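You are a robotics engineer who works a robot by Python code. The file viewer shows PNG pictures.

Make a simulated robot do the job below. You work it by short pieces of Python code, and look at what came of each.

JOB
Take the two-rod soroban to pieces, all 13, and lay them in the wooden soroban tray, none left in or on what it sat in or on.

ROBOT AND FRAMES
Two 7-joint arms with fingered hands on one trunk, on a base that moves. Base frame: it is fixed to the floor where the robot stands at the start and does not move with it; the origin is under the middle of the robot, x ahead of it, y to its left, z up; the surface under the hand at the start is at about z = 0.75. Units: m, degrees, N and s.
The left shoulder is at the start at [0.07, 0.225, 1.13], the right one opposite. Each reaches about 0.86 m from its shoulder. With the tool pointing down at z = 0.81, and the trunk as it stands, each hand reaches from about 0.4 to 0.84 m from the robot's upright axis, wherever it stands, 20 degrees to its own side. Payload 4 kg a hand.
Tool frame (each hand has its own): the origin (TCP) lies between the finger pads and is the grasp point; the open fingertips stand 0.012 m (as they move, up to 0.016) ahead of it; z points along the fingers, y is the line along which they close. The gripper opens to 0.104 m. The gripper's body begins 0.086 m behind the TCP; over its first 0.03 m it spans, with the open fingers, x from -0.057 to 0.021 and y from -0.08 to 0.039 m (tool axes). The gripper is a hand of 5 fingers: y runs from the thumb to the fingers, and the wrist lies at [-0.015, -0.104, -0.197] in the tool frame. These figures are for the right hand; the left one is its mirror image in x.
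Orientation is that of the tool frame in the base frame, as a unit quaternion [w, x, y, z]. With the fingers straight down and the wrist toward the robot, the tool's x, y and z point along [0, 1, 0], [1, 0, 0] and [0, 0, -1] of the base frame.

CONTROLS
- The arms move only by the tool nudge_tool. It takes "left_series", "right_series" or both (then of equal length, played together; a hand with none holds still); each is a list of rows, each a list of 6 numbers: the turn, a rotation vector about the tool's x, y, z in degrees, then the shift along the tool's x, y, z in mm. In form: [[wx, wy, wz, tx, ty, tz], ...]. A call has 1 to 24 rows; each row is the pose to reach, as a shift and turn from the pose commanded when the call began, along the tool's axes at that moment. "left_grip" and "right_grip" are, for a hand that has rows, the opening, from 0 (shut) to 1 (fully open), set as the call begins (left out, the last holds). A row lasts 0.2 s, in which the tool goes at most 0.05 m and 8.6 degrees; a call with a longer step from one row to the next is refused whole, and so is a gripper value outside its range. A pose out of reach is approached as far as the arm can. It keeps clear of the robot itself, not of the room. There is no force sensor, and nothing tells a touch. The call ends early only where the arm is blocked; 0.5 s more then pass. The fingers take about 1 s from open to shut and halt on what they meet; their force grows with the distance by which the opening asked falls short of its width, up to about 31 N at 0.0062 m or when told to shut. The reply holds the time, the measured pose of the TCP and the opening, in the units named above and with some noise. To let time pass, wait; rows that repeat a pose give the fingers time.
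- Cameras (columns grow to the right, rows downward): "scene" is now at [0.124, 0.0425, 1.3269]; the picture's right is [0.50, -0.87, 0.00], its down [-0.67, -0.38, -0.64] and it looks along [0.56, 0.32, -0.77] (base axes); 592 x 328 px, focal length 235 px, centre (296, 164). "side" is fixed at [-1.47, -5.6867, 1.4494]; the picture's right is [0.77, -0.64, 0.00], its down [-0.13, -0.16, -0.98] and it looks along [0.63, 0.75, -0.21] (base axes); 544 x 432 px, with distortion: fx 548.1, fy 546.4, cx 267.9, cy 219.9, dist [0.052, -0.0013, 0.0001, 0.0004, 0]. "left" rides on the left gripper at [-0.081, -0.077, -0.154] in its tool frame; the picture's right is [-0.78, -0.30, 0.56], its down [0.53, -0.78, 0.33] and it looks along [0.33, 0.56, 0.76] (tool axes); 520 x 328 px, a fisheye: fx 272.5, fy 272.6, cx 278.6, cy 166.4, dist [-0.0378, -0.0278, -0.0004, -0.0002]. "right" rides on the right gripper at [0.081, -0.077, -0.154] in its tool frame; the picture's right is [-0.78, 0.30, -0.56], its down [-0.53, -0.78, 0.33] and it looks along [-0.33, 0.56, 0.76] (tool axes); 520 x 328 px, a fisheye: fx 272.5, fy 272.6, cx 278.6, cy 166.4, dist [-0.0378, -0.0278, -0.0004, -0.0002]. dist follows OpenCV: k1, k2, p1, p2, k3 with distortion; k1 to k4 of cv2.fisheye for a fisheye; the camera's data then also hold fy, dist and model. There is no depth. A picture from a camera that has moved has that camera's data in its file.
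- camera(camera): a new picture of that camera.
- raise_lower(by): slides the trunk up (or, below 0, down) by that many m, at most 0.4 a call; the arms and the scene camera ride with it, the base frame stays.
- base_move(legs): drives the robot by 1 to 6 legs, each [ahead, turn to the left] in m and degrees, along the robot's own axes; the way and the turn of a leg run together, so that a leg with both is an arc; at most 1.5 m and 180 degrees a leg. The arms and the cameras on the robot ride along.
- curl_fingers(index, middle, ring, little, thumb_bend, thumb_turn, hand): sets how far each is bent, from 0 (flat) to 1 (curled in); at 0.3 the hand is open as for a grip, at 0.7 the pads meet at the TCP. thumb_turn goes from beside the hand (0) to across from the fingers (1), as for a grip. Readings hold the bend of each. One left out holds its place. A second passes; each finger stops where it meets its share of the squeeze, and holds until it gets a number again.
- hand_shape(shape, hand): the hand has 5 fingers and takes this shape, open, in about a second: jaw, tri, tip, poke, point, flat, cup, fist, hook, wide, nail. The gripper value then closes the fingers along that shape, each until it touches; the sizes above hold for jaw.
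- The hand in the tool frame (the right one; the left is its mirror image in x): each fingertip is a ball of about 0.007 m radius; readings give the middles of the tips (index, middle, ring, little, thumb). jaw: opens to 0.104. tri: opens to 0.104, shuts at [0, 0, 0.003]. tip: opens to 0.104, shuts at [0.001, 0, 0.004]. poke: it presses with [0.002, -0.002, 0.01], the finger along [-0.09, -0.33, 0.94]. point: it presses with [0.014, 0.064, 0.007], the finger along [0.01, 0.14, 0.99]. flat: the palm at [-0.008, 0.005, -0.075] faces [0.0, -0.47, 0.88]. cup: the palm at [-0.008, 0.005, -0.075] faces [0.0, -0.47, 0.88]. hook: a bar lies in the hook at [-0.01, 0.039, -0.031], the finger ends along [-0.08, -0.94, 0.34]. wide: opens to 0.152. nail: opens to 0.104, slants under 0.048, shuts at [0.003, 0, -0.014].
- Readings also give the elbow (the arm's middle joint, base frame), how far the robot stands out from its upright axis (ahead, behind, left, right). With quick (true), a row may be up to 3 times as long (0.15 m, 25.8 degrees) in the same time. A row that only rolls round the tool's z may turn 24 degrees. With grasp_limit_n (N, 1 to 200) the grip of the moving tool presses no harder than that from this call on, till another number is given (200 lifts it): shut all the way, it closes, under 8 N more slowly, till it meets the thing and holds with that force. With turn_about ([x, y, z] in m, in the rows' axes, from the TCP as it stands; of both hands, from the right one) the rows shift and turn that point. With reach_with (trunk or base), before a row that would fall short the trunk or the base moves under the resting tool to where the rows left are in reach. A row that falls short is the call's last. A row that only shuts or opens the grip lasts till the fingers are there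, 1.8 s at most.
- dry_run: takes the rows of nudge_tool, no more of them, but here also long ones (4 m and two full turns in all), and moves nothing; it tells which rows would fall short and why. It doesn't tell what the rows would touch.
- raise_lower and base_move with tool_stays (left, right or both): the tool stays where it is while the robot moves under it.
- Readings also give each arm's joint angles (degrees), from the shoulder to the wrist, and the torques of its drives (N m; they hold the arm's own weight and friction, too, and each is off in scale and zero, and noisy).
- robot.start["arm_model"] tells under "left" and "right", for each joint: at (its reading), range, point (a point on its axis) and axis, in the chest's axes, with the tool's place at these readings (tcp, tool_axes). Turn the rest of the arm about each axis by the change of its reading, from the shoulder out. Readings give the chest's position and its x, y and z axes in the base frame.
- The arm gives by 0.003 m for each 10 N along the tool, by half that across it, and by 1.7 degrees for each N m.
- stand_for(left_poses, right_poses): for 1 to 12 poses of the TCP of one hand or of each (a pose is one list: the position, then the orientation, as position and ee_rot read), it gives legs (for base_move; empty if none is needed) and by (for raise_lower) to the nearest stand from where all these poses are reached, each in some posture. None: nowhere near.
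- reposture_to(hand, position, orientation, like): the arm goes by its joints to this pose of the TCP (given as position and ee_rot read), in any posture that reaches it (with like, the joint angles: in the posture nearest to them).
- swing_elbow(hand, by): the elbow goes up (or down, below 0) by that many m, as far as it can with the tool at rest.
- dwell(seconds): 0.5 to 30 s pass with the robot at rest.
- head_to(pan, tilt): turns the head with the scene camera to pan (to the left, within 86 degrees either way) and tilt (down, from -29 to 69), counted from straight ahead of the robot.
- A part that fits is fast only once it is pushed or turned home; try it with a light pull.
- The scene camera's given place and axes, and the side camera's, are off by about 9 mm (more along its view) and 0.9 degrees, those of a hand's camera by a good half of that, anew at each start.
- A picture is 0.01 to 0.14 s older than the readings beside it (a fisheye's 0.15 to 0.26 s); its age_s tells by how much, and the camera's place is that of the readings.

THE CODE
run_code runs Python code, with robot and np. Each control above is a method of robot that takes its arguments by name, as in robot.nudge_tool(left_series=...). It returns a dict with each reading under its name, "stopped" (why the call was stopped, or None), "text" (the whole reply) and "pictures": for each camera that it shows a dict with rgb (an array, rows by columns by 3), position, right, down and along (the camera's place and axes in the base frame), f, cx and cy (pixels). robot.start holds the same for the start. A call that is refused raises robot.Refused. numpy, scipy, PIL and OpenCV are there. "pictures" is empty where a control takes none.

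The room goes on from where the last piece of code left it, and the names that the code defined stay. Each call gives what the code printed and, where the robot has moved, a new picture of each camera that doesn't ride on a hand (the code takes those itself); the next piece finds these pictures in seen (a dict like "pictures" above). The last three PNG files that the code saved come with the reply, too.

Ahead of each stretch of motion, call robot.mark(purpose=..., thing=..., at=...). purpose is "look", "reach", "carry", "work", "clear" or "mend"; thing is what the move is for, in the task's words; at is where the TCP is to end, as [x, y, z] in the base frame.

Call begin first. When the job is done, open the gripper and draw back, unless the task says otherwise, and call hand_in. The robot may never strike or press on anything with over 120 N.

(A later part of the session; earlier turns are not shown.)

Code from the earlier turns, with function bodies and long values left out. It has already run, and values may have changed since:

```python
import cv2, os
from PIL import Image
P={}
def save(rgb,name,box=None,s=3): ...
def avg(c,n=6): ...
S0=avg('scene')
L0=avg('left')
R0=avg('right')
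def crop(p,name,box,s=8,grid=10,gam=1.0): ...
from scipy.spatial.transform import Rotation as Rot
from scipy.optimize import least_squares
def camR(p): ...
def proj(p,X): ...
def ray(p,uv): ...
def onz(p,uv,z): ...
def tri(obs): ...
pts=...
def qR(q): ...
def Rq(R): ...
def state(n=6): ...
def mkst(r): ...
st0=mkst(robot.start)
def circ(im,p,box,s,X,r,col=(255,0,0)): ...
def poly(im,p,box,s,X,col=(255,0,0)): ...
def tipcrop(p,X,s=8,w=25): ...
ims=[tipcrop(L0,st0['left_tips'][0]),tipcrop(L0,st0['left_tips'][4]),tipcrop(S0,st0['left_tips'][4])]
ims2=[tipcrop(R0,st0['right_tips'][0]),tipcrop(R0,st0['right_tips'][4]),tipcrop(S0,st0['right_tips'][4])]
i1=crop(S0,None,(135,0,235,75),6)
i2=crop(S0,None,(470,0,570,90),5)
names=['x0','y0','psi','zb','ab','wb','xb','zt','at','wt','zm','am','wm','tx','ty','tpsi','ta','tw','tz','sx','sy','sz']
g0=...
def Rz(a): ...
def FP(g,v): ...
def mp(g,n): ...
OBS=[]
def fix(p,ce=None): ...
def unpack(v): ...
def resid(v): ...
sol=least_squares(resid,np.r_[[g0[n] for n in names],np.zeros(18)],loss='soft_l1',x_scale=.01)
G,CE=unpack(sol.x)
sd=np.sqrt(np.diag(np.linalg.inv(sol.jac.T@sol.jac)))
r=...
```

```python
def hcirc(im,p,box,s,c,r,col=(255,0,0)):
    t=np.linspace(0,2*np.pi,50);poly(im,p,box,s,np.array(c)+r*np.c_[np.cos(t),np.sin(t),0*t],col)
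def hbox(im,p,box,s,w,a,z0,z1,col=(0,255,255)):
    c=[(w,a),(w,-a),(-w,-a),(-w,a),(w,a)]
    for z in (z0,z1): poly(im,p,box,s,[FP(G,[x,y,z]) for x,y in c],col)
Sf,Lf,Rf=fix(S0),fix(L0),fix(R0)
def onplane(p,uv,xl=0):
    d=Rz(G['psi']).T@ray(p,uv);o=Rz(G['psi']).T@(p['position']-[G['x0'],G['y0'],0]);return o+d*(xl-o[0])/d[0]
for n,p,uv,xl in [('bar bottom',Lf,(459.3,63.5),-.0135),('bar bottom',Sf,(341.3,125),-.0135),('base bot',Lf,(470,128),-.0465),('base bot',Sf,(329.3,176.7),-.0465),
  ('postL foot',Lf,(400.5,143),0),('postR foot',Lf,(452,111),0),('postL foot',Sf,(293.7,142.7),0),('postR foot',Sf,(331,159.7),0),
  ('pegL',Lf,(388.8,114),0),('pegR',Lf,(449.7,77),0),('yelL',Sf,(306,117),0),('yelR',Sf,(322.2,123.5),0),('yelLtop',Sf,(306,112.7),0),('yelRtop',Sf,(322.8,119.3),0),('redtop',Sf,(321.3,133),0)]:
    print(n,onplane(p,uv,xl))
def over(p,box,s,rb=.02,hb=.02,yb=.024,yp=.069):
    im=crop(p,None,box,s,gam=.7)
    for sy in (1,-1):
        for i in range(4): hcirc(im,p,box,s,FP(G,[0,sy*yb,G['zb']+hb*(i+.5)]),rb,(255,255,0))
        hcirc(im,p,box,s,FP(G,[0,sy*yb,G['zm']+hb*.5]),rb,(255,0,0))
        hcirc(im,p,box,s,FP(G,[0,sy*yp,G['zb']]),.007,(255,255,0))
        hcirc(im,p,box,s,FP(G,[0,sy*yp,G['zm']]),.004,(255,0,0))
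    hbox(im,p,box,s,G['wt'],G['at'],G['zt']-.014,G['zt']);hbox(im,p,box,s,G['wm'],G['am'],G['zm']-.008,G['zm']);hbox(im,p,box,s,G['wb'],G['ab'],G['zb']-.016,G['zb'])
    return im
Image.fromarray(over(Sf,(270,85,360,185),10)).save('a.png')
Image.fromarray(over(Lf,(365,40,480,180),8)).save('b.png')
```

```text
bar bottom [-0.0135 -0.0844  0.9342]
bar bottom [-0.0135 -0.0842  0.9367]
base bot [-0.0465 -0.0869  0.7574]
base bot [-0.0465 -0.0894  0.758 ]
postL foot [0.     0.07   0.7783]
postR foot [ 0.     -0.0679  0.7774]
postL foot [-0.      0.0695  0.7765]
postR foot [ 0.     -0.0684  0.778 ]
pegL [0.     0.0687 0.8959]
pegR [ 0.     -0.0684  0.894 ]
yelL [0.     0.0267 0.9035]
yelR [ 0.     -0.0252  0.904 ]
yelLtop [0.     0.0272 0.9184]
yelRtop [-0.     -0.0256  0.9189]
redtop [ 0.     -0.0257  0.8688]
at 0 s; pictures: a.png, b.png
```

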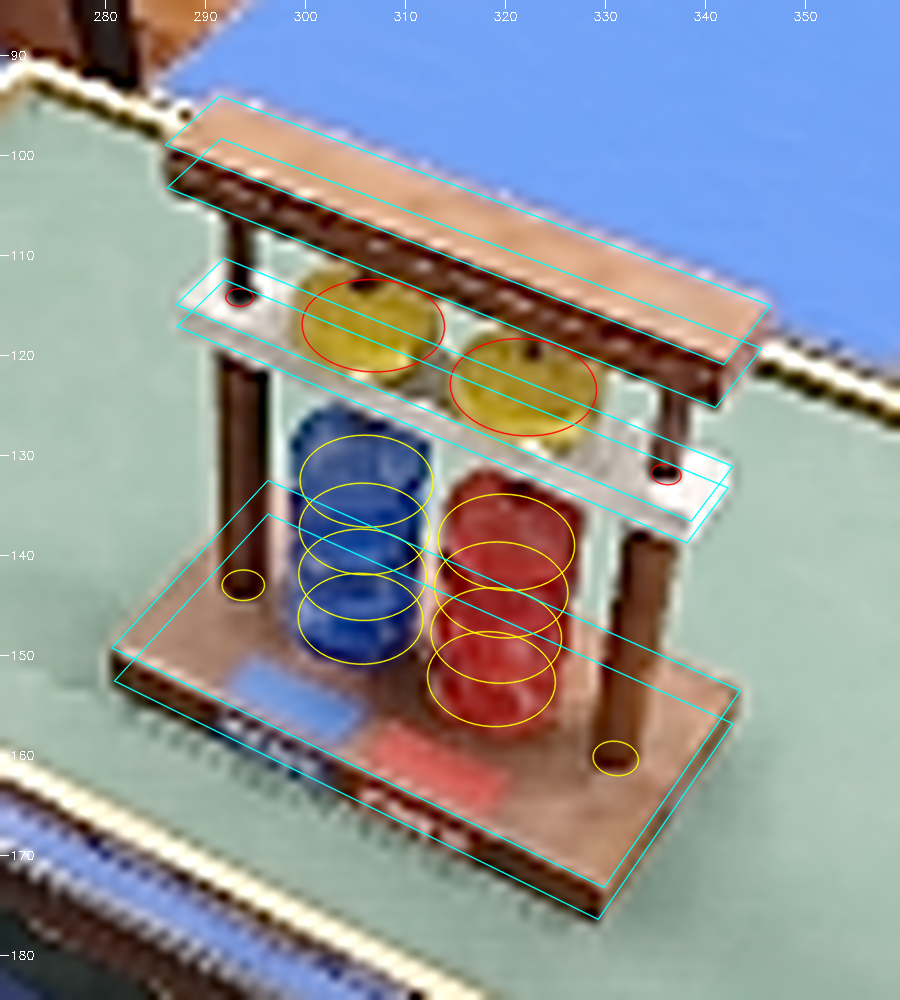

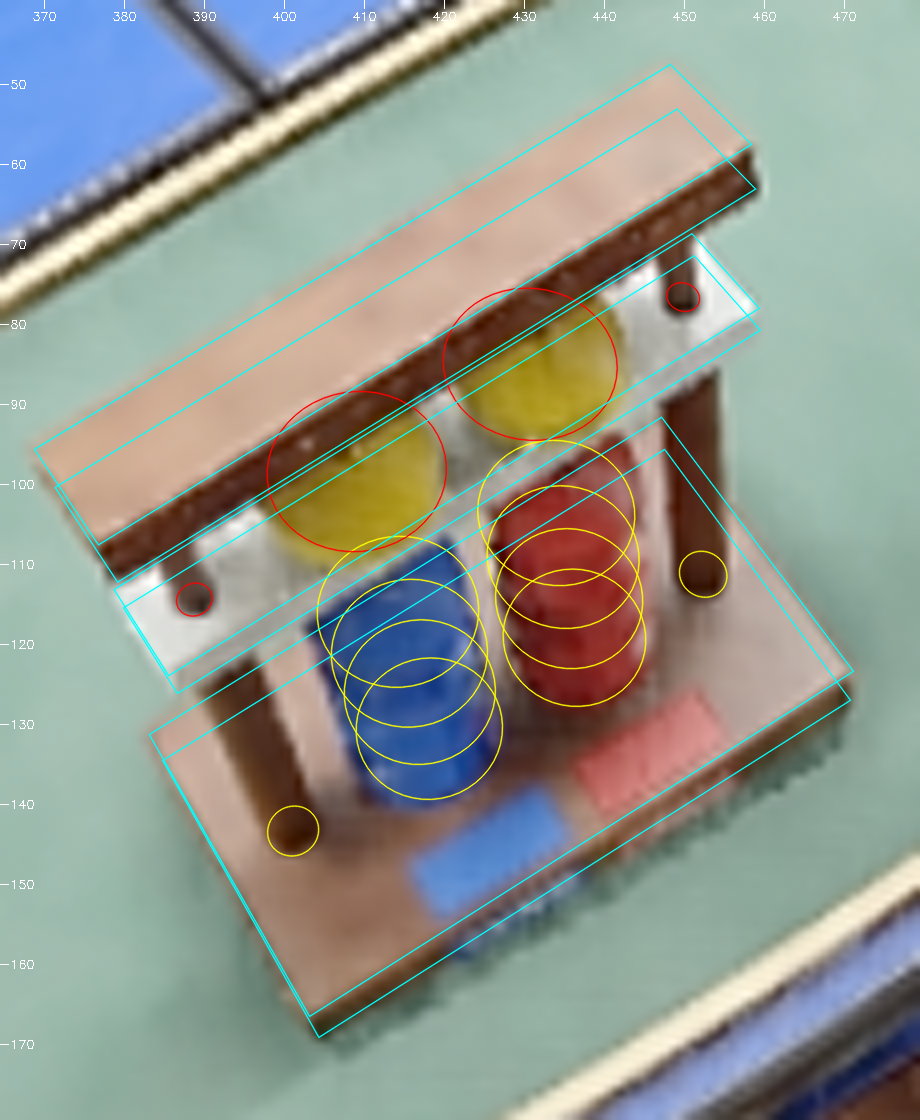

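```python
from scipy.spatial.transform import Slerp
from scipy.interpolate import PchipInterpolator
RD=np.array([[0,1,0],[1,0,0],[0,0,-1.]]).T
def Rx(a): return Rot.from_euler('x',a,degrees=True).as_matrix()
def Ry(a): return Rot.from_euler('y',a,degrees=True).as_matrix()
def Rzd(a): return Rot.from_euler('z',a,degrees=True).as_matrix()
CMD={'left':(np.array([.418,.4447,1.130]),RD.copy()),'right':(np.array([.6098,-.0558,1.1413]),RD.copy())}
ST=st0
def rows_of(h,poses):
    p0,R0_=CMD[h]
    return [[float(x) for x in np.r_[np.degrees(Rot.from_matrix(R0_.T@R).as_rotvec()),1000*R0_.T@(p-p0)]] for p,R in poses]
def dense(start,wps,blend):
    # polyline with rounded corners, in position and rotation vector
    p0,R0_=start
    V=[np.r_[p0,0,0,0]]+[np.r_[p,Rot.from_matrix(R@R0_.T).as_rotvec()] for p,R in wps]
    if np.isscalar(blend): blend=[blend]*len(V)
    out=[V[0]]
    for i in range(1,len(V)-1):
        a,b,c=V[i-1],V[i],V[i+1]
        la=max(np.linalg.norm((b-a)[:3]),1e-6);lc=max(np.linalg.norm((c-b)[:3]),1e-6)
        A=b+(a-b)*min(blend[i-1]/la,.5 if i>1 else 1);C=b+(c-b)*min(blend[i-1]/lc,.5 if i<len(V)-2 else 1)
        out+=list(np.linspace(out[-1],A,30)[1:])
        out+=[(1-t)**2*A+2*t*(1-t)*b+t*t*C for t in np.linspace(0,1,30)[1:]]
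    out+=list(np.linspace(out[-1],V[-1],30)[1:])
    return np.array(out)
def plan(h,wps,blend=.03,v=.04,w=7.5,n=None,v0=None,v1=None,start=None,vfun=None):
    start=start or CMD[h];D=dense(start,wps,blend)
    dl=np.linalg.norm(np.diff(D[:,:3],axis=0),axis=1);da=np.degrees(np.linalg.norm(np.diff(D[:,3:],axis=0),axis=1))
    s=np.r_[0,np.cumsum(dl)];sm=(s[1:]+s[:-1])/2
    vv=np.minimum(v,np.minimum(np.sqrt((v0 or v*.35)**2+.025*sm),np.sqrt((v1 or v*.25)**2+.02*(s[-1]-sm))))
    if vfun: vv=np.minimum(vv,[vfun(x) for x in D[1:,:3]])
    T=np.r_[0,np.cumsum(np.maximum(dl/vv,da/w)+1e-9)]
    n=n or max(1,int(np.ceil(T[-1])))
    Q=np.array([np.interp(np.linspace(0,T[-1],n+1)[1:],T,D[:,k]) for k in range(6)]).T
    return [(q[:3],Rot.from_rotvec(q[3:]).as_matrix()@start[1]) for q in Q]
def report(r,hs=('left','right')):
    global ST
    ST=mkst(r)
    if r['stopped']: print('STOPPED',r['stopped'])
    for h in hs:
        e=np.degrees(Rot.from_matrix(ST[h+'_R']@CMD[h][1].T).as_rotvec())
        print(h,'pos',ST[h+'_position'],'err mm',np.round(1000*(ST[h+'_position']-CMD[h][0]),1),'deg',np.round(e,1),'open',r[h+'_opening'],'bend',r[h+'_bend'],'\n   q',r[h+'_joint angles'],'tq',r[h+'_joint torques'],'elbow',r[h+'_elbow'])
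    print('clock',r['clock'],'chest z',r['chest position'][2])
def go(left=None,right=None,**kw):
    a={}
    n=max(len(left or []),len(right or []))
    for h,ps in (('left',left),('right',right)):
        if ps: a[h+'_series']=rows_of(h,list(ps)+[ps[-1]]*(n-len(ps)))
    r=robot.nudge_tool(**a,**kw)
    for h,ps in (('left',left),('right',right)):
        if ps: CMD[h]=(np.array(ps[-1][0]),np.array(ps[-1][1]))
    report(r,[h for h,ps in (('left',left),('right',right)) if ps]);return r
def dry(left=None,right=None):
    a={};n=max(len(left or []),len(right or []))
    for h,ps in (('left',left),('right',right)):
        if ps: a[h+'_series']=rows_of(h,list(ps)+[ps[-1]]*(n-len(ps)))
    r=robot.dry_run(**a);print(r['text']);return r
RF=lambda: Rz(G['psi'])
Rtop=RF()@RD
Rpress=RF()@Ry(-30)@RD
print('press z axis',Rpress[:,2])
def RB(h,beta,yaw=0): return RF()@Rzd(yaw)@Rx((-1 if h=='left' else 1)*(90-beta))@RD
print(RB('left',37)[:,2],RB('right',37)[:,2])
dry(left=[(FP(G,[0,0,1.0]),Rtop),(FP(G,[0,0,.943]),Rtop)],right=[(FP(G,[-.07,-.05,.88]),Rpress),(FP(G,[-.04,0,.785]),Rpress)])
for h,sg in (('left',1),('right',-1)):
    R=RB(h,37)
    dry(**{h:[(FP(G,[0,sg*.1,1.0]),R),(FP(G,[0,sg*.036,.98]),R),(FP(G,[0,sg*.036,.795]),R),(FP(G,[0,sg*.036,.98]),R),(FP(G,[.12,sg*.15,.78]),RB(h,47)),(FP(G,[-.04,sg*.26,.78]),RB(h,47))]})
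```

```text
press z axis [ 0.4991 -0.0303 -0.866 ]
[-0.0484 -0.7972 -0.6018] [ 0.0484  0.7972 -0.6018]
right hand would fall short: row 2 (row 2: the arm would meet the robot's body; short by 0.079 m and 0.0 degrees; no clear posture reaches the last pose from here; it does with the tool turned by [20.0, 20.0, 11.0] degrees about the base axes; with reach_with the robot looks for a place from which the rows are in reach)
left fingertips at the last pose, as now bent (base frame): [[0.637, 0.233, 0.939], [0.639, 0.25, 0.938], [0.641, 0.267, 0.942], [0.639, 0.282, 0.961], [0.521, 0.246, 0.94]]
right fingertips at the last pose, as now bent (base frame): [[0.591, 0.248, 0.811], [0.591, 0.231, 0.811], [0.588, 0.214, 0.814], [0.576, 0.199, 0.83], [0.489, 0.248, 0.754]]
left hand would fall short: row 5, 6 (row 5: the arm is stretched; short by 0.027 m and 1.0 degrees; another posture of the arm reaches the last pose; with reach_with the robot looks for a place from which the rows are in reach)
left fingertips at the last pose, as now bent (base frame): [[0.613, 0.494, 0.781], [0.615, 0.506, 0.769], [0.616, 0.521, 0.76], [0.615, 0.545, 0.764], [0.496, 0.506, 0.778]]
right hand would fall short: row 3 (row 3: joint 5 at its end (1 is at the shoulder); short by 0.037 m and 0.0 degrees; another posture of the arm reaches the last pose; with reach_with the robot looks for a place from which the rows are in reach)
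right fingertips at the last pose, as now bent (base frame): [[0.582, -0.012, 0.782], [0.582, -0.024, 0.769], [0.581, -0.039, 0.761], [0.578, -0.063, 0.764], [0.465, -0.01, 0.778]]
at 0 s; pictures: scene, side
```

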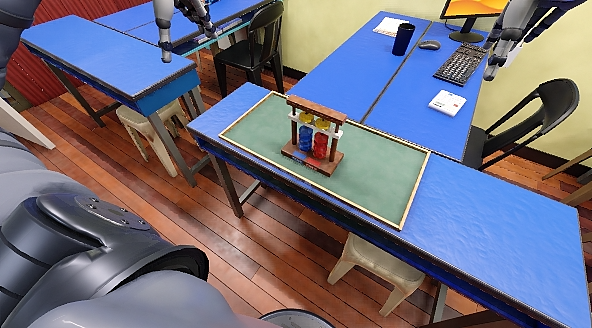

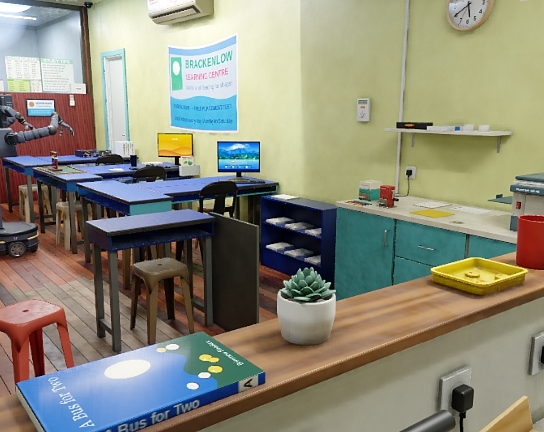

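```python
AM=robot.start['arm_model']
def rotm(a,t):
    K=np.array([[0,-a[2],a[1]],[a[2],0,-a[0]],[-a[1],a[0],0]]);return np.eye(3)+np.sin(t)*K+(1-np.cos(t))*K@K
AMa={h:dict(at=np.array(AM[h]['at']),ax=np.array(AM[h]['axis'])/np.linalg.norm(AM[h]['axis'],axis=1)[:,None],pt=np.array(AM[h]['point']),tcp=np.array(AM[h]['tcp']),R=np.array(AM[h]['tool_axes']).T,rng=np.array(AM[h]['range'])) for h in AM}
def fk(h,q):
    m=AMa[h];R=np.eye(3);t=np.zeros(3);P=[];A=[]
    for i in range(7):
        P.append(R@m['pt'][i]+t);A.append(R@m['ax'][i])
        Ri=rotm(m['ax'][i],np.radians(q[i]-m['at'][i]));t=t+R@(m['pt'][i]-Ri@m['pt'][i]);R=R@Ri
    return R@m['tcp']+t,R@m['R'],np.array(P),np.array(A)
def ik(h,p,R,q0,chest=(np.array([0,0,1.1304]),np.eye(3)),it=60,mid=0.0):
    m=AMa[h];p=chest[1].T@(p-chest[0]);R=chest[1].T@R;q=np.array(q0,float)
    for k in range(it):
        pp,RR,P,A=fk(h,q);e=np.r_[p-pp,.3*Rot.from_matrix(R@RR.T).as_rotvec()]
        if np.linalg.norm(e)<2e-4 and (not mid or k>15): break
        J=np.vstack([np.cross(A,pp-P).T,.3*A.T]);Ji=J.T@np.linalg.inv(J@J.T+1e-4*np.eye(6))
        dq=Ji@e
        if mid and k<it-10:
            u=(q-m['rng'].mean(1))/(m['rng'][:,1]-m['rng'][:,0])*2
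            dq+=(np.eye(7)-Ji@J)@(-mid*u**5)
        dq=np.degrees(dq);dq*=min(1,15/np.abs(dq).max());q=np.clip(q+dq,m['rng'][:,0],m['rng'][:,1])
    return q,np.linalg.norm(e),P@chest[1].T+chest[0]
rng=np.random.default_rng(0)
def sols(h,p,R,chest,n=30):
    m=AMa[h];out=[]
    for _ in range(n):
        q,e,P=ik(h,p,R,rng.uniform(m['rng'][:,0],m['rng'][:,1]),chest,80,mid=.3)
        if e<1e-3: out.append((np.minimum(q-m['rng'][:,0],m['rng'][:,1]-q).min(),q,P))
    out.sort(key=lambda o:-o[0]);res=[]
    for o in out:
        if all(np.abs(o[1]-r[1]).max()>40 for r in res): res.append(o)
    return res
ch0=(np.array([0,0,1.1304]),np.eye(3))
for nm,h,p,R in [('press','right',FP(G,[-.04,0,.785]),Rpress),('redlow','right',FP(G,[0,-.036,.795]),RB('right',37)),('redhigh','right',FP(G,[0,-.036,.98]),RB('right',37)),('redplace','right',FP(G,[0,-.2,.78]),RB('right',47)),
   ('rail','left',FP(G,[0,0,.943]),Rtop),('bluelow','left',FP(G,[0,.036,.795]),RB('left',37)),('bluehigh','left',FP(G,[0,.036,.98]),RB('left',37)),('blueplace','left',FP(G,[0,.2,.78]),RB('left',47))]:
    print(nm)
    for mg,q,P in sols(h,p,R,ch0): print('   ',round(mg),np.round(q),'elbow',P[3],'wrist',P[5])
```

```text
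press
redlow
    29 [ 56.   6. -84.  76.  11. -34. 120.] elbow [ 0.3443 -0.2376  0.9466] wrist [0.4627 0.0461 0.9017]
    14 [ 29.  -9. -42.  76.  12. -41.  66.] elbow [ 0.238  -0.1629  0.8528] wrist [0.4626 0.0461 0.9016]
    8 [  91.   -9. -139.   76.   -5.  -32. -160.] elbow [ 0.3939 -0.1604  1.1234] wrist [0.4627 0.0461 0.9017]
redhigh
    32 [ 80.   9. -85.  90.  34. -48. 120.] elbow [ 0.3938 -0.2565  1.0729] wrist [0.4627 0.0461 1.0867]
    19 [  93.    8. -101.   90. -145.   40.  -43.] elbow [ 0.399  -0.2525  1.144 ] wrist [0.4627 0.0462 1.0868]
    17 [ 48.  -6. -45.  90.  20. -66.  80.] elbow [ 0.3206 -0.175   0.921 ] wrist [0.4627 0.0461 1.0866]
    6 [ 124.  -11. -141.   90.    9.  -23. -151.] elbow [ 0.3456 -0.1505  1.2968] wrist [0.4626 0.0461 1.0867]
redplace
    48 [ 57.  30. -86.  96.  21. -37. 108.] elbow [ 0.3204 -0.371   0.9716] wrist [ 0.454  -0.0965  0.914 ]
    40 [ 29.  17. -45.  96.  25. -50.  67.] elbow [ 0.2348 -0.309   0.8565] wrist [ 0.454  -0.0964  0.914 ]
    9 [  31.   19.  -48.   96. -155.   49. -110.] elbow [ 0.243  -0.3193  0.865 ] wrist [ 0.4541 -0.0966  0.914 ]
rail
    36 [  89.   57.  -87.  108. -118.   68. -127.] elbow [0.2653 0.4915 1.1293] wrist [0.4758 0.2634 1.1402]
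    36 [ 105.   56. -107.  108.   66.  -60.   57.] elbow [0.2644 0.4882 1.1758] wrist [0.4758 0.2635 1.1402]
    36 [ 68.  54. -60. 108.  55. -79.  45.] elbow [0.268  0.4802 1.0609] wrist [0.4758 0.2634 1.1402]
    13 [-52. 134.  41. 108.  73. -42.  66.] elbow [0.2654 0.4547 1.2655] wrist [0.4757 0.2635 1.1403]
    12 [ -50.  135.   38.  108. -107.   41. -114.] elbow [0.2657 0.45   1.2728] wrist [0.4757 0.2635 1.1403]
    4 [  42.  -10.   15.  108.   -9. -111.  -20.] elbow [0.3008 0.1743 0.8994] wrist [0.4758 0.2633 1.1401]
bluelow
    60 [ 23.  47. -21.  77. 104. -51.  -1.] elbow [0.1775 0.4596 0.9241] wrist [0.4871 0.4506 0.9017]
    33 [  72.   62. -106.   77.   -2.   29.  139.] elbow [0.2328 0.5062 1.071 ] wrist [0.4871 0.4506 0.9016]
    18 [ 86.  -3. 129.  77. 132.  94. 106.] elbow [0.3985 0.224  1.0948] wrist [0.4873 0.4505 0.9018]
    7 [  60.  -12.   88.   77.   -7. -108.  -48.] elbow [0.3534 0.178  0.9671] wrist [0.4871 0.4505 0.9017]
bluehigh
    53 [ 40.  61. -28.  91. 106. -56.  23.] elbow [0.1911 0.5091 1.0131] wrist [0.4871 0.4506 1.0867]
    17 [113.  -6. 128.  91. 113.  96. 113.] elbow [0.3784 0.2086 1.2482] wrist [0.4872 0.4505 1.0868]
    13 [117.  -2. 134.  91. -72. -91. -69.] elbow [0.3706 0.2267 1.2679] wrist [0.4872 0.4505 1.0868]
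    12 [ -44.  135.    4.   91. -133.  -39.  -57.] elbow [0.2478 0.4568 1.2847] wrist [0.487  0.4506 1.0867]
    10 [  53.   68.  -50.   91.  -62.   47. -162.] elbow [0.187  0.5257 1.0594] wrist [0.4871 0.4505 1.0868]
    3 [ 116.   68. -133.   91.  -16.   31.  169.] elbow [0.2002 0.5246 1.1797] wrist [0.4872 0.4506 1.0867]
blueplace
    40 [ 42.  55. -42.  47. 124. -60. -28.] elbow [0.2142 0.4882 0.9923] wrist [0.4957 0.5933 0.914 ]
    38 [ 34.  39.   5.  47.  82. -77. -24.] elbow [0.2285 0.4359 0.9316] wrist [0.4957 0.5932 0.9141]
    34 [ 66.  60. -96.  47. -15.  52. 138.] elbow [0.2347 0.5012 1.0548] wrist [0.4958 0.5933 0.914 ]
    24 [ 76.  18. 118.  47. 132.  91. 113.] elbow [0.3668 0.3448 1.0486] wrist [0.4959 0.5932 0.914 ]
    22 [ 42.  24.  42.  47.  41. -93. -32.] elbow [0.2789 0.371  0.9202] wrist [0.4958 0.5932 0.914 ]
    21 [ 44.  56. -47.  47. -52.  59. 151.] elbow [0.2152 0.4911 0.9991] wrist [0.4958 0.5933 0.9139]
    20 [  38.   29.   29.   47. -124.   88.  152.] elbow [0.258  0.3935 0.9174] wrist [0.4958 0.5933 0.9138]
    6 [  85.   55. -140.   47. -158.  -53.  -58.] elbow [0.2688 0.4867 1.0971] wrist [0.4958 0.5933 0.9138]
at 0 s; pictures: none, as the robot has not moved
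```

```python
def track(h,poses,q0,chest):
    q=np.array(q0,float);p0,R0_=CMD[h];out=[];m=AMa[h]
    for p,R in poses:
        for t in np.linspace(0,1,9)[1:]:
            Rt=Rot.from_rotvec(t*Rot.from_matrix(R@R0_.T).as_rotvec()).as_matrix()@R0_
            q,e,P=ik(h,p0+(p-p0)*t,Rt,q,chest,30,mid=.15)
        p0,R0_=p,R;out.append((q.copy(),e,P))
    return out
for dz in (0,-.1,-.18):
    ch=(np.array([0,0,1.1304+dz]),np.eye(3));print('dz',dz)
    for h,sg in (('right',-1),('left',1)):
        R=RB(h,37)
        ps=[(FP(G,[0,sg*.12,.9]),R),(FP(G,[0,sg*.036,.79]),R),(FP(G,[0,sg*.036,.98]),R),(FP(G,[.09,sg*.14,.78]),RB(h,47)),(FP(G,[-.04,sg*.24,.78]),RB(h,47))]
        for q,e,P in track(h,ps,st0[h+'_joint angles'],ch): print('  ',h,np.round(q),round(e,4),P[3])
R=RB('right',37)
print(robot.stand_for(right_poses=[list(map(float,FP(G,[0,-.036,z])))+Rq(R) for z in (.79,.98)],left_poses=[list(map(float,FP(G,[0,.036,z])))+Rq(RB('left',37)) for z in (.79,.98)])['text'])
```

```text
dz 0
   right [  63.   22.  -79.   99. -154.   44.  -68.] 0.0001 [ 0.3518 -0.3294  0.9929]
   right [  43.    2.  -66.   75. -164.   36.  -84.] 0.0196 [ 0.3002 -0.2186  0.8935]
   right [  80.    9.  -86.   90. -146.   48.  -59.] 0.0001 [ 0.3943 -0.2566  1.0756]
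   right [  62.   13.  -84.   67. -143.   29.  -88.] 0.0001 [ 0.3592 -0.2801  0.9803]
   right [  31.   31.  -55.  107. -157.   47.  -99.] 0.0001 [ 0.2277 -0.3829  0.8865]
   left [-66. 111.  52.  76. 164. -41. -31.] 0.1358 [0.1946 0.5281 1.1727]
   left [-66. 108.  60.  95. 164. -17. -46.] 0.3402 [0.1826 0.5331 1.1698]
   left [-66. 112.  51.  91. 161. -31.  -9.] 0.0013 [0.1987 0.5261 1.1741]
   left [-66. 121.  57.  63. 164. -34. -41.] 0.3363 [0.2423 0.4993 1.1955]
   left [-66. 109.  47.  60. 164. -47. -53.] 0.2424 [0.1856 0.5323 1.1673]
dz -0.1
   right [  83.   23.  -85.  103. -141.   47.  -61.] 0.0001 [ 0.3783 -0.3377  0.992 ]
   right [  66.    8.  -83.   86. -158.   44.  -63.] 0.0001 [ 0.3709 -0.2506  0.8963]
   right [  97.    9.  -89.   90. -130.   48.  -58.] 0.0 [ 0.3961 -0.2569  1.0729]
   right [  77.   17.  -91.   77. -134.   35.  -82.] 0.0001 [ 0.3827 -0.302   0.9564]
   right [  55.   39.  -71.  116. -149.   53.  -81.] 0.0001 [ 0.2927 -0.4192  0.8823]
   left [-65. 110.  51.  78. 164. -46. -15.] 0.0002 [0.1885 0.5306 1.0721]
   left [-66. 112.  53.  90. 164. -26. -28.] 0.1503 [0.2012 0.5248 1.0759]
   left [-54. 111.  53.  91. 149. -40.   9.] 0.0001 [0.1862 0.5264 1.0998]
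   left [-66. 124.  54.  57. 164. -43. -30.] 0.2067 [0.2572 0.4878 1.1012]
   left [-66. 108.  45.  61. 164. -53. -40.] 0.0983 [0.1829 0.5335 1.0655]
dz -0.18
   right [  96.   23.  -87.  102. -128.   48.  -62.] 0.0 [ 0.3791 -0.3373  0.9828]
   right [  81.    9.  -89.   90. -147.   46.  -56.] 0.0001 [ 0.3949 -0.257   0.8995]
   right [ 108.    8.  -88.   86. -116.   48.  -64.] 0.0 [ 0.3834 -0.2521  1.0516]
   right [  88.   18.  -93.   81. -124.   39.  -82.] 0.0 [ 0.3894 -0.3086  0.936 ]
   right [  75.   42.  -79.  120. -137.   55.  -74.] 0.0 [ 0.3211 -0.4297  0.885 ]
   left [-56. 110.  54.  77. 156. -53.  -2.] 0.0001 [0.1816 0.53   1.0113]
   left [-66. 112.  49.  91. 164. -31. -13.] 0.0039 [0.2014 0.5248 0.9948]
   left [-49. 114.  58.  87. 145. -49.  19.] 0.0001 [0.1881 0.5203 1.04  ]
   left [-66. 127.  53.  54. 164. -49. -22.] 0.1101 [0.2663 0.4801 1.0248]
   left [-64. 107.  44.  63. 163. -58. -28.] 0.0002 [0.1723 0.5372 0.9856]
legs: []
by: -0.1
at 0 s; pictures: scene, side
```

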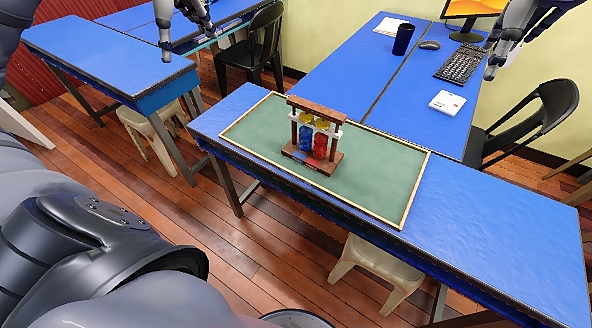

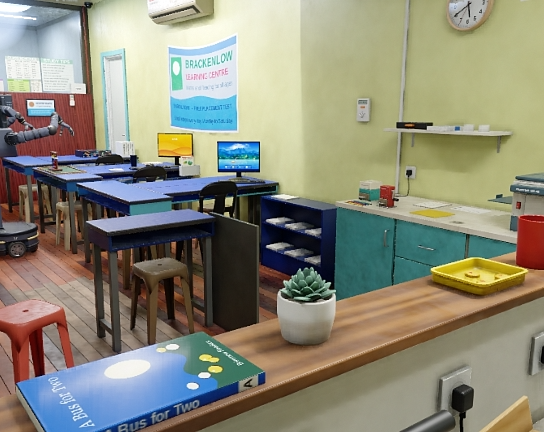

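```python
robot.mark(purpose="reach",thing="top bar of the soroban",at=[0.418,0.445,1.0])
r=robot.raise_lower(by=-0.13)
for h in CMD: CMD[h]=(CMD[h][0]+[0,0,r['chest position'][2]-1.1304],CMD[h][1])
report(r);print(r['text'])
def snap(n=4,cams=('scene','left','right')):
    out=[]
    for c in cams:
        p=avg(c,n);p['cam']=c;p['st']=ST;out.append(p)
    return out
S1,L1,R1=snap()
def fbox(p,m=8,lo=.755,hi=.955):
    X=[FP(G,[x,y,z]) for x in (-.05,.05) for y in (-.095,.095) for z in (lo,hi)]
    uv=proj(fix(p),X);H,W=p['rgb'].shape[:2]
    return (max(0,int(uv[:,0].min())-m),max(0,int(uv[:,1].min())-m),min(W,int(uv[:,0].max())+m),min(H,int(uv[:,1].max())+m))
for p,n in ((S1,'a.png'),(L1,'b.png')):
    b=fbox(p,0);print(b);crop(p,n,b,int(1100/max(b[2]-b[0],b[3]-b[1])),gam=.75)
save(R1['rgb'],'c.png',None,2)
```

```text
left pos [0.4178 0.4441 1.0005] err mm [-0.2 -0.6  1.5] deg [0.  0.  0.2] open 0.1034 bend [0.3, 0.3, 0.3, 0.3, 0.3, 0.97] 
   q [20.9, 89.1, 18.8, 111.9, 90.2, -92.8, 21.7] tq [5.35, 11.67, 5.58, -1.01, -0.29, 0.61, -0.23] elbow [0.0874, 0.555, 1.0075]
right pos [ 0.6093 -0.0549  1.0128] err mm [-0.5  0.9  2.5] deg [ 0.   0.  -0.1] open 0.1035 bend [0.3, 0.3, 0.3, 0.3, 0.3, 0.97] 
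   q [102.7, 20.1, -70.4, 82.7, -114.1, 97.0, -122.8] tq [16.37, 0.76, 6.24, 2.39, -0.85, -0.48, -0.05] elbow [0.377, -0.3191, 1.0747]
clock 2.2 chest z 0.9994
clock: 2.2
left_position: [0.4178, 0.4441, 1.0005]
left_ee_rot: [0.0, 0.706, 0.708, 0.0]
left_opening: 0.1034
left_shape: jaw
left_bend: [0.3, 0.3, 0.3, 0.3, 0.3, 0.97]
left_fingertips: [[-0.0055, 0.0572, 0.003], [0.0112, 0.0591, 0.0041], [0.0287, 0.0598, -0.0002], [0.0439, 0.0571, -0.0187], [-0.0002, -0.0588, 0.0022]]
left_joint angles: [20.9, 89.1, 18.8, 111.9, 90.2, -92.8, 21.7]
left_joint torques: [5.35, 11.67, 5.58, -1.01, -0.29, 0.61, -0.23]
left_elbow: [0.0874, 0.555, 1.0075]
right_position: [0.6093, -0.0549, 1.0128]
right_ee_rot: [0.0, 0.708, 0.707, 0.0]
right_opening: 0.1035
right_shape: jaw
right_bend: [0.3, 0.3, 0.3, 0.3, 0.3, 0.97]
right_fingertips: [[0.0064, 0.0587, 0.0034], [-0.0115, 0.0589, 0.0048], [-0.0284, 0.0595, -0.0001], [-0.0426, 0.0569, -0.0197], [0.0003, -0.0602, 0.0022]]
right_joint angles: [102.7, 20.1, -70.4, 82.7, -114.1, 97.0, -122.8]
right_joint torques: [16.37, 0.76, 6.24, 2.39, -0.85, -0.48, -0.05]
right_elbow: [0.377, -0.3191, 1.0747]
trunk travel left (down, up): [-0.495, 0.445]
robot x, y, heading: [0.0003, 0.0026, -0.3]
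stands out: [0.685, 0.27, 0.618, 0.396]
chest position: [0.0, -0.0008, 0.9994]
chest axes: [[1.0, 0.0, 0.0002], [0.0, 1.0, 0.0], [-0.0002, 0.0, 1.0]]
head pan, tilt: [29.8, 50.2]
(270, 37, 369, 149)
(313, 0, 475, 146)
at 2 s; pictures: scene, side, a.png, b.png, c.png
```

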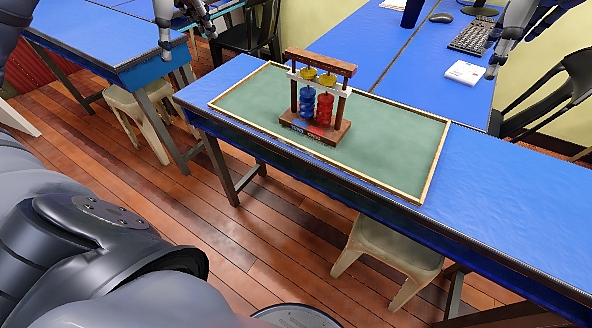

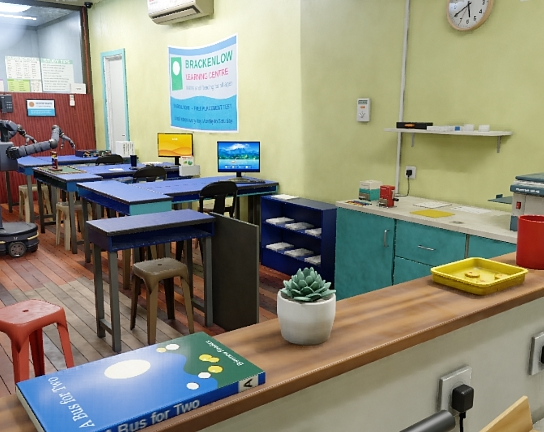

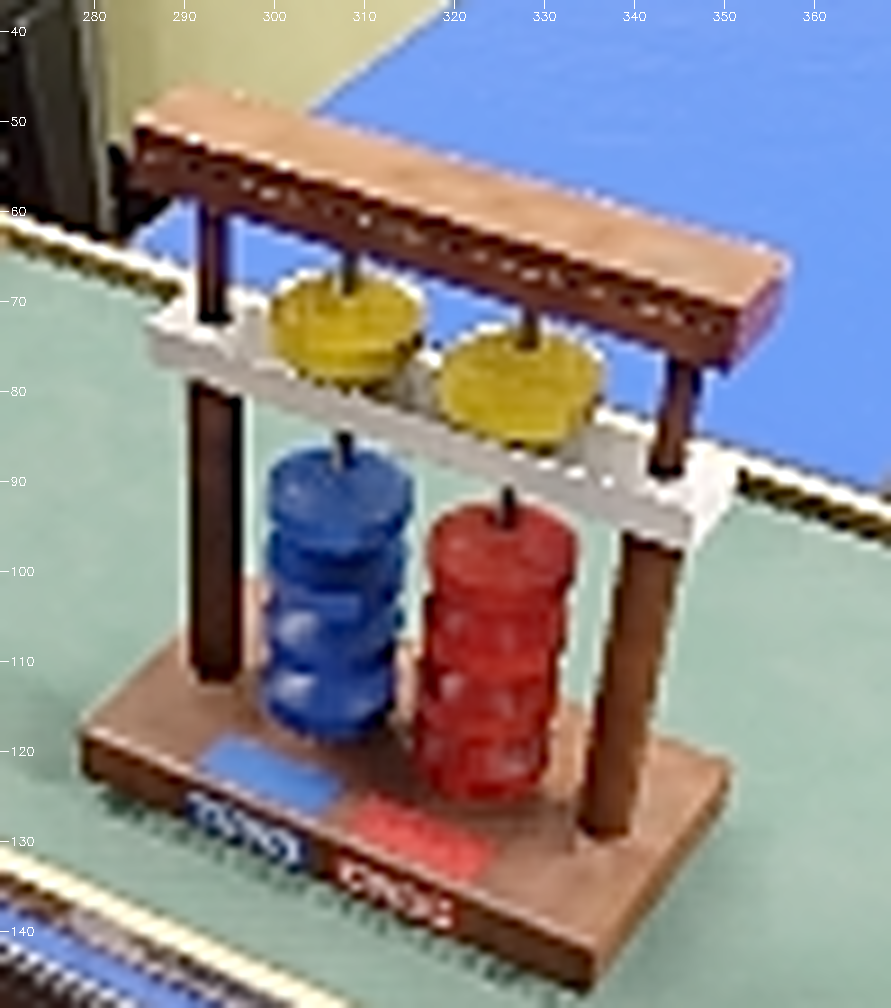

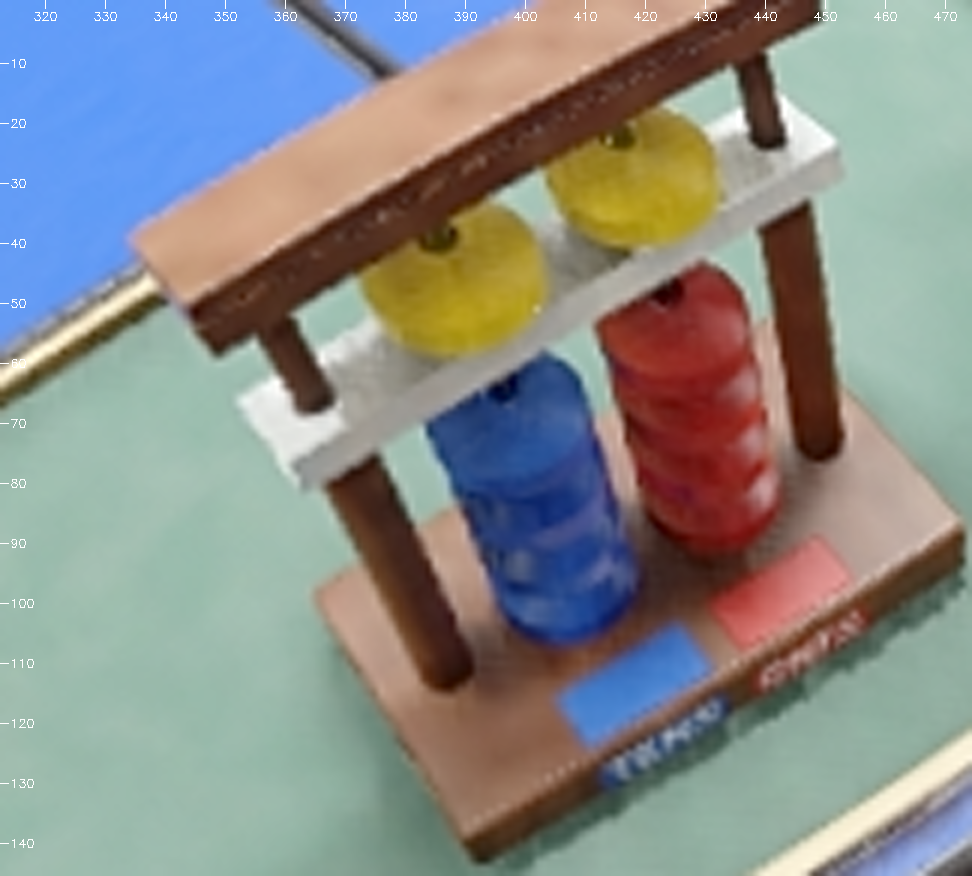

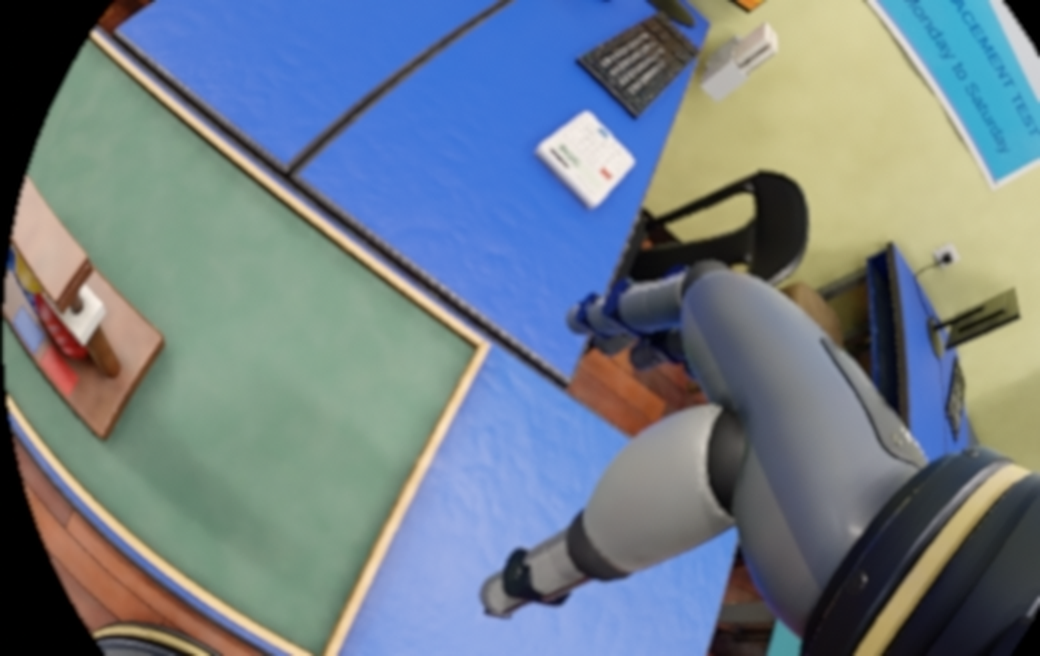

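```python
for h in CMD: CMD[h]=(CMD[h][0]+[0,0,0.001],CMD[h][1])
def px(box,s,X,Y): return (box[0]+(X+.5)/s-.5,box[1]+(Y+.5)/s-.5)
bS=(270,37);bL=(313,0)
for k,X,Y in [('barFL',183,85),('barNL',132,124),('barFR',793,256),('barNR',738,311),('baseNL',79,729),('baseNR',592,955),('baseFR',732,763),('beamNL',145,326),('beamNR',694,515),('beamFR',745,463)]:
    OBS.append((S1,k,px(bS,9,X,Y),.6))
for k,X,Y in [('barFL',129,236),('barNL',191,316),('baseFL',313,598),('baseNL',470,840),('baseNR',965,526),('beamFL',236,402),('beamNL',289,466),('beamNR',840,146),('beamFR',783,92)]:
    OBS.append((L1,k,px(bL,6,X,Y),.6))
def refit(show=True):
    global G,CE,sol
    sol=least_squares(resid,sol.x,loss='soft_l1',x_scale=.01)
    G,CE=unpack(sol.x);sd=np.sqrt(np.diag(np.linalg.inv(sol.jac.T@sol.jac)))
    print(' '.join(f'{n}={G[n]:.4f}({s*1000:.1f})' for n,s in zip(names,sd)))
    for c in CE: print(c,CE[c][:3],np.degrees(CE[c][3:]))
    if show:
        for (p,k,uv,s),r in list(zip(OBS,sol.fun[:2*len(OBS)].reshape(-1,2)))[-show:]: print(p['cam'],k if isinstance(k,str) else 'tip',np.round(r*s,1),end='; ')
refit(19)
BD=dict(r=.0205,h=.0225,rim=.008,top=.006,y=.026,yp=.069)
def bead(im,p,box,s,c,col):
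    c=np.array(c)
    for dz,r in ((BD['rim']/2,BD['r']),(-BD['rim']/2,BD['r']),(BD['h']/2,.004)): hcirc(im,p,box,s,c+[0,0,dz],r,col)
def over(p,box,s):
    p=fix(p);im=crop(p,None,box,s,gam=.7)
    for sy in (1,-1):
        for i in (0,3): bead(im,p,box,s,FP(G,[0,sy*BD['y'],G['zb']+BD['h']*(i+.5)]),(255,255,0))
        bead(im,p,box,s,FP(G,[0,sy*BD['y'],G['zm']+BD['h']*.5]),(255,0,0))
        hcirc(im,p,box,s,FP(G,[0,sy*BD['yp'],G['zb']]),.008,(255,255,0))
        hcirc(im,p,box,s,FP(G,[0,sy*BD['yp'],G['zm']]),.004,(255,0,0))
    hbox(im,p,box,s,G['wt'],G['at'],G['zt']-.015,G['zt']);hbox(im,p,box,s,G['wm'],G['am'],G['zm']-.01,G['zm']);hbox(im,p,box,s,G['wb'],G['ab'],G['zb']-.017,G['zb'])
    return im
Image.fromarray(over(S1,(270,37,369,149),9)).save('a.png')
Image.fromarray(over(L1,(313,0,475,146),6)).save('b.png')
crop(R1,'c.png',(0,80,100,230),7,gam=.8);
```

```text
x0=0.5778(1.7) y0=0.2416(1.0) psi=-0.0554(4.7) zb=0.7749(2.9) ab=0.0893(0.6) wb=0.0468(0.6) xb=-0.0010(1.3) zt=0.9500(2.0) at=0.0839(0.5) wt=0.0138(0.5) zm=0.8946(2.1) am=0.0830(0.6) wm=0.0123(0.5) tx=0.6370(3.0) ty=0.2383(1.6) tpsi=-0.0582(4.2) ta=0.3192(2.2) tw=0.1590(1.5) tz=0.7661(4.6) sx=0.8165(5.0) sy=0.1582(2.4) sz=0.7501(5.7)
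scene [ 0.0002  0.0056 -0.0121] [-0.7353  0.1167  0.396 ]
left [-0.0009 -0.0003 -0.0088] [-0.4234  0.4098 -0.0776]
right [ 0.001  -0.0057 -0.0088] [-0.1002 -0.1294  0.1098]
scene barFL [ 0.6 -0.2]; scene barNL [-0.4  0.1]; scene barFR [-0.6  0.3]; scene barNR [0.1 0.1]; scene baseNL [-0.3  0.3]; scene baseNR [ 0.2 -0.2]; scene baseFR [-0.   0.5]; scene beamNL [-0.2  0.1]; scene beamNR [0.4 0.3]; scene beamFR [-0.7  0.7]; left barFL [0.3 0.1]; left barNL [-0.3 -1.4]; left baseFL [ 0.1 -0.6]; left baseNL [-0.8 -0.3]; left baseNR [-0.3 -0.2]; left beamFL [ 0.3 -0.2]; left beamNL [-0.3  0.1]; left beamNR [-0.  -0.3]; left beamFR [-1.4 -0.1];
at 2 s; pictures: a.png, b.png, c.png
```

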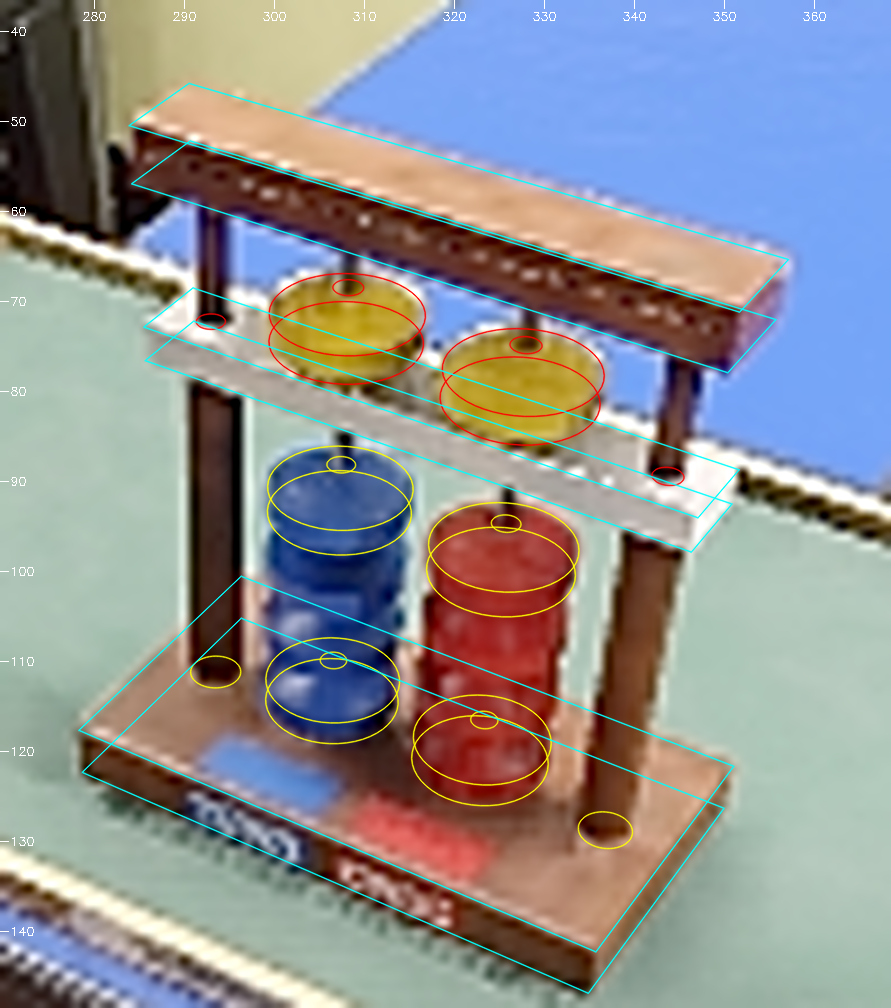

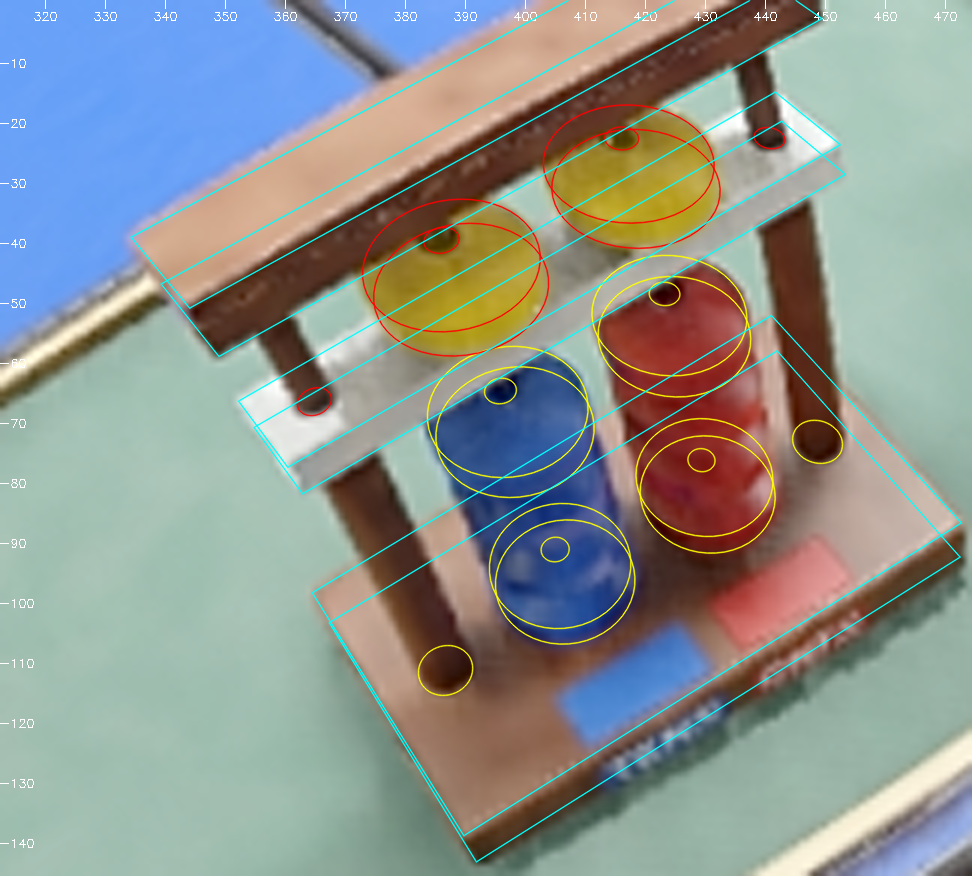

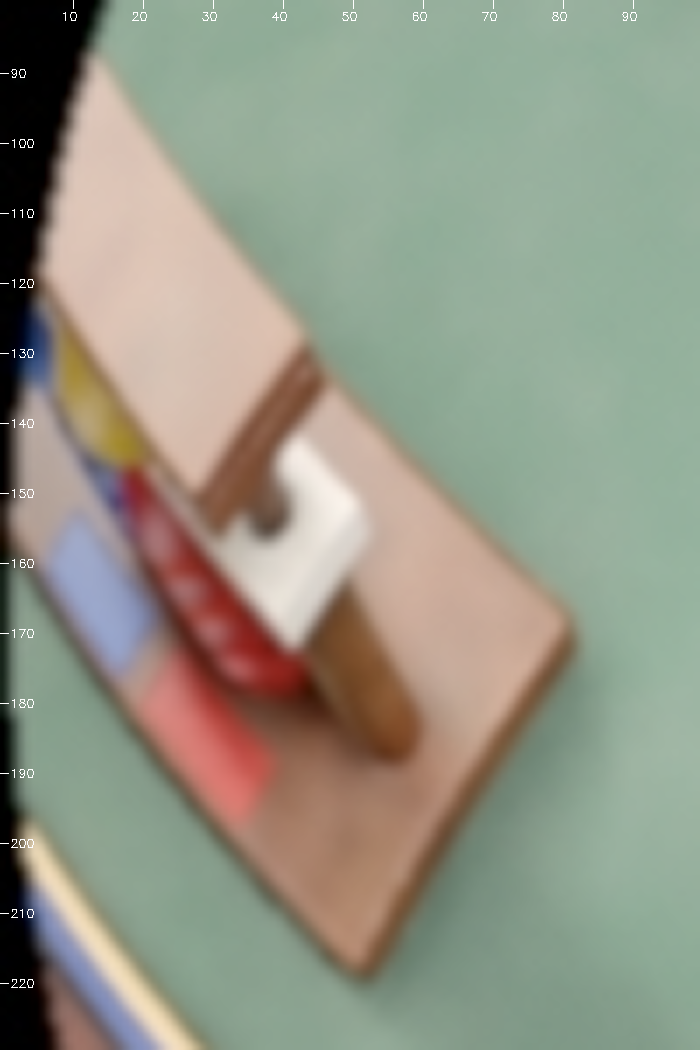

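```python
bR=(0,80)
for k,X,Y in [('barFR',307,341),('barNR',192,497),('baseFR',575,620),('baseNR',363,980),('beamNR',293,646),('beamFR',366,503)]:
    OBS.append((R1,k,px(bR,7,X,Y),1.0))
refit(6)
robot.mark(purpose="reach",thing="soroban base, to steady it",at=list(map(float,FP(G,[0,-.037,.787]))))
r=robot.curl_fingers(hand='right',index=.46,thumb_bend=.46,middle=.1,ring=.1,little=.1)
report(r);print(ST['right_fingertips'],r['right_shape'])
```

```text
x0=0.5770(1.6) y0=0.2413(1.0) psi=-0.0560(4.4) zb=0.7756(2.8) ab=0.0892(0.6) wb=0.0469(0.6) xb=-0.0012(1.1) zt=0.9505(1.9) at=0.0837(0.5) wt=0.0137(0.4) zm=0.8951(2.1) am=0.0829(0.5) wm=0.0124(0.5) tx=0.6360(3.0) ty=0.2382(1.6) tpsi=-0.0589(4.2) ta=0.3188(2.2) tw=0.1586(1.5) tz=0.7667(4.6) sx=0.8149(4.9) sy=0.1579(2.3) sz=0.7507(5.6)
scene [ 0.0001  0.005  -0.0124] [-0.7893  0.1111  0.4322]
left [-0.0009 -0.0004 -0.0094] [-0.4393  0.4381 -0.0248]
right [ 0.0016 -0.006  -0.0074] [-0.2504 -0.3098  0.1263]
right barFR [ 0.7 -0.3]; right barNR [0.9 0.4]; right baseFR [0.2 0.5]; right baseNR [-0.4 -1. ]; right beamNR [-1. -2.]; right beamFR [0.4 0.7]; left pos [0.4189 0.4449 1.0005] err mm [0.9 0.2 0.5] deg [0.  0.  0.2] open 0.1034 bend [0.3, 0.3, 0.3, 0.3, 0.3, 0.97] 
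   q [20.8, 89.0, 18.8, 111.9, 90.1, -92.8, 21.6] tq [6.19, 11.47, 5.32, -0.72, -0.27, 0.56, -0.17] elbow [0.0879, 0.5552, 1.007]
right pos [ 0.6086 -0.0559  1.0116] err mm [-1.2 -0.1  0.3] deg [ 0.   0.  -0.1] open 0.0634 bend [0.46, 0.1, 0.1, 0.11, 0.35, 0.97] 
   q [102.6, 20.1, -70.4, 82.8, -114.2, 97.0, -122.7] tq [16.98, 0.36, 7.03, 1.68, -0.75, -0.31, -0.13] elbow [0.3746, -0.3198, 1.0762]
clock 3.5 chest z 0.9994
[[ 0.0052  0.0381  0.004 ]
 [-0.0112  0.0919 -0.0068]
 [-0.031   0.0869 -0.0137]
 [-0.0494  0.0699 -0.0283]
 [ 0.0035 -0.0397  0.0032]] fingers
at 4 s; pictures: scene, side
```

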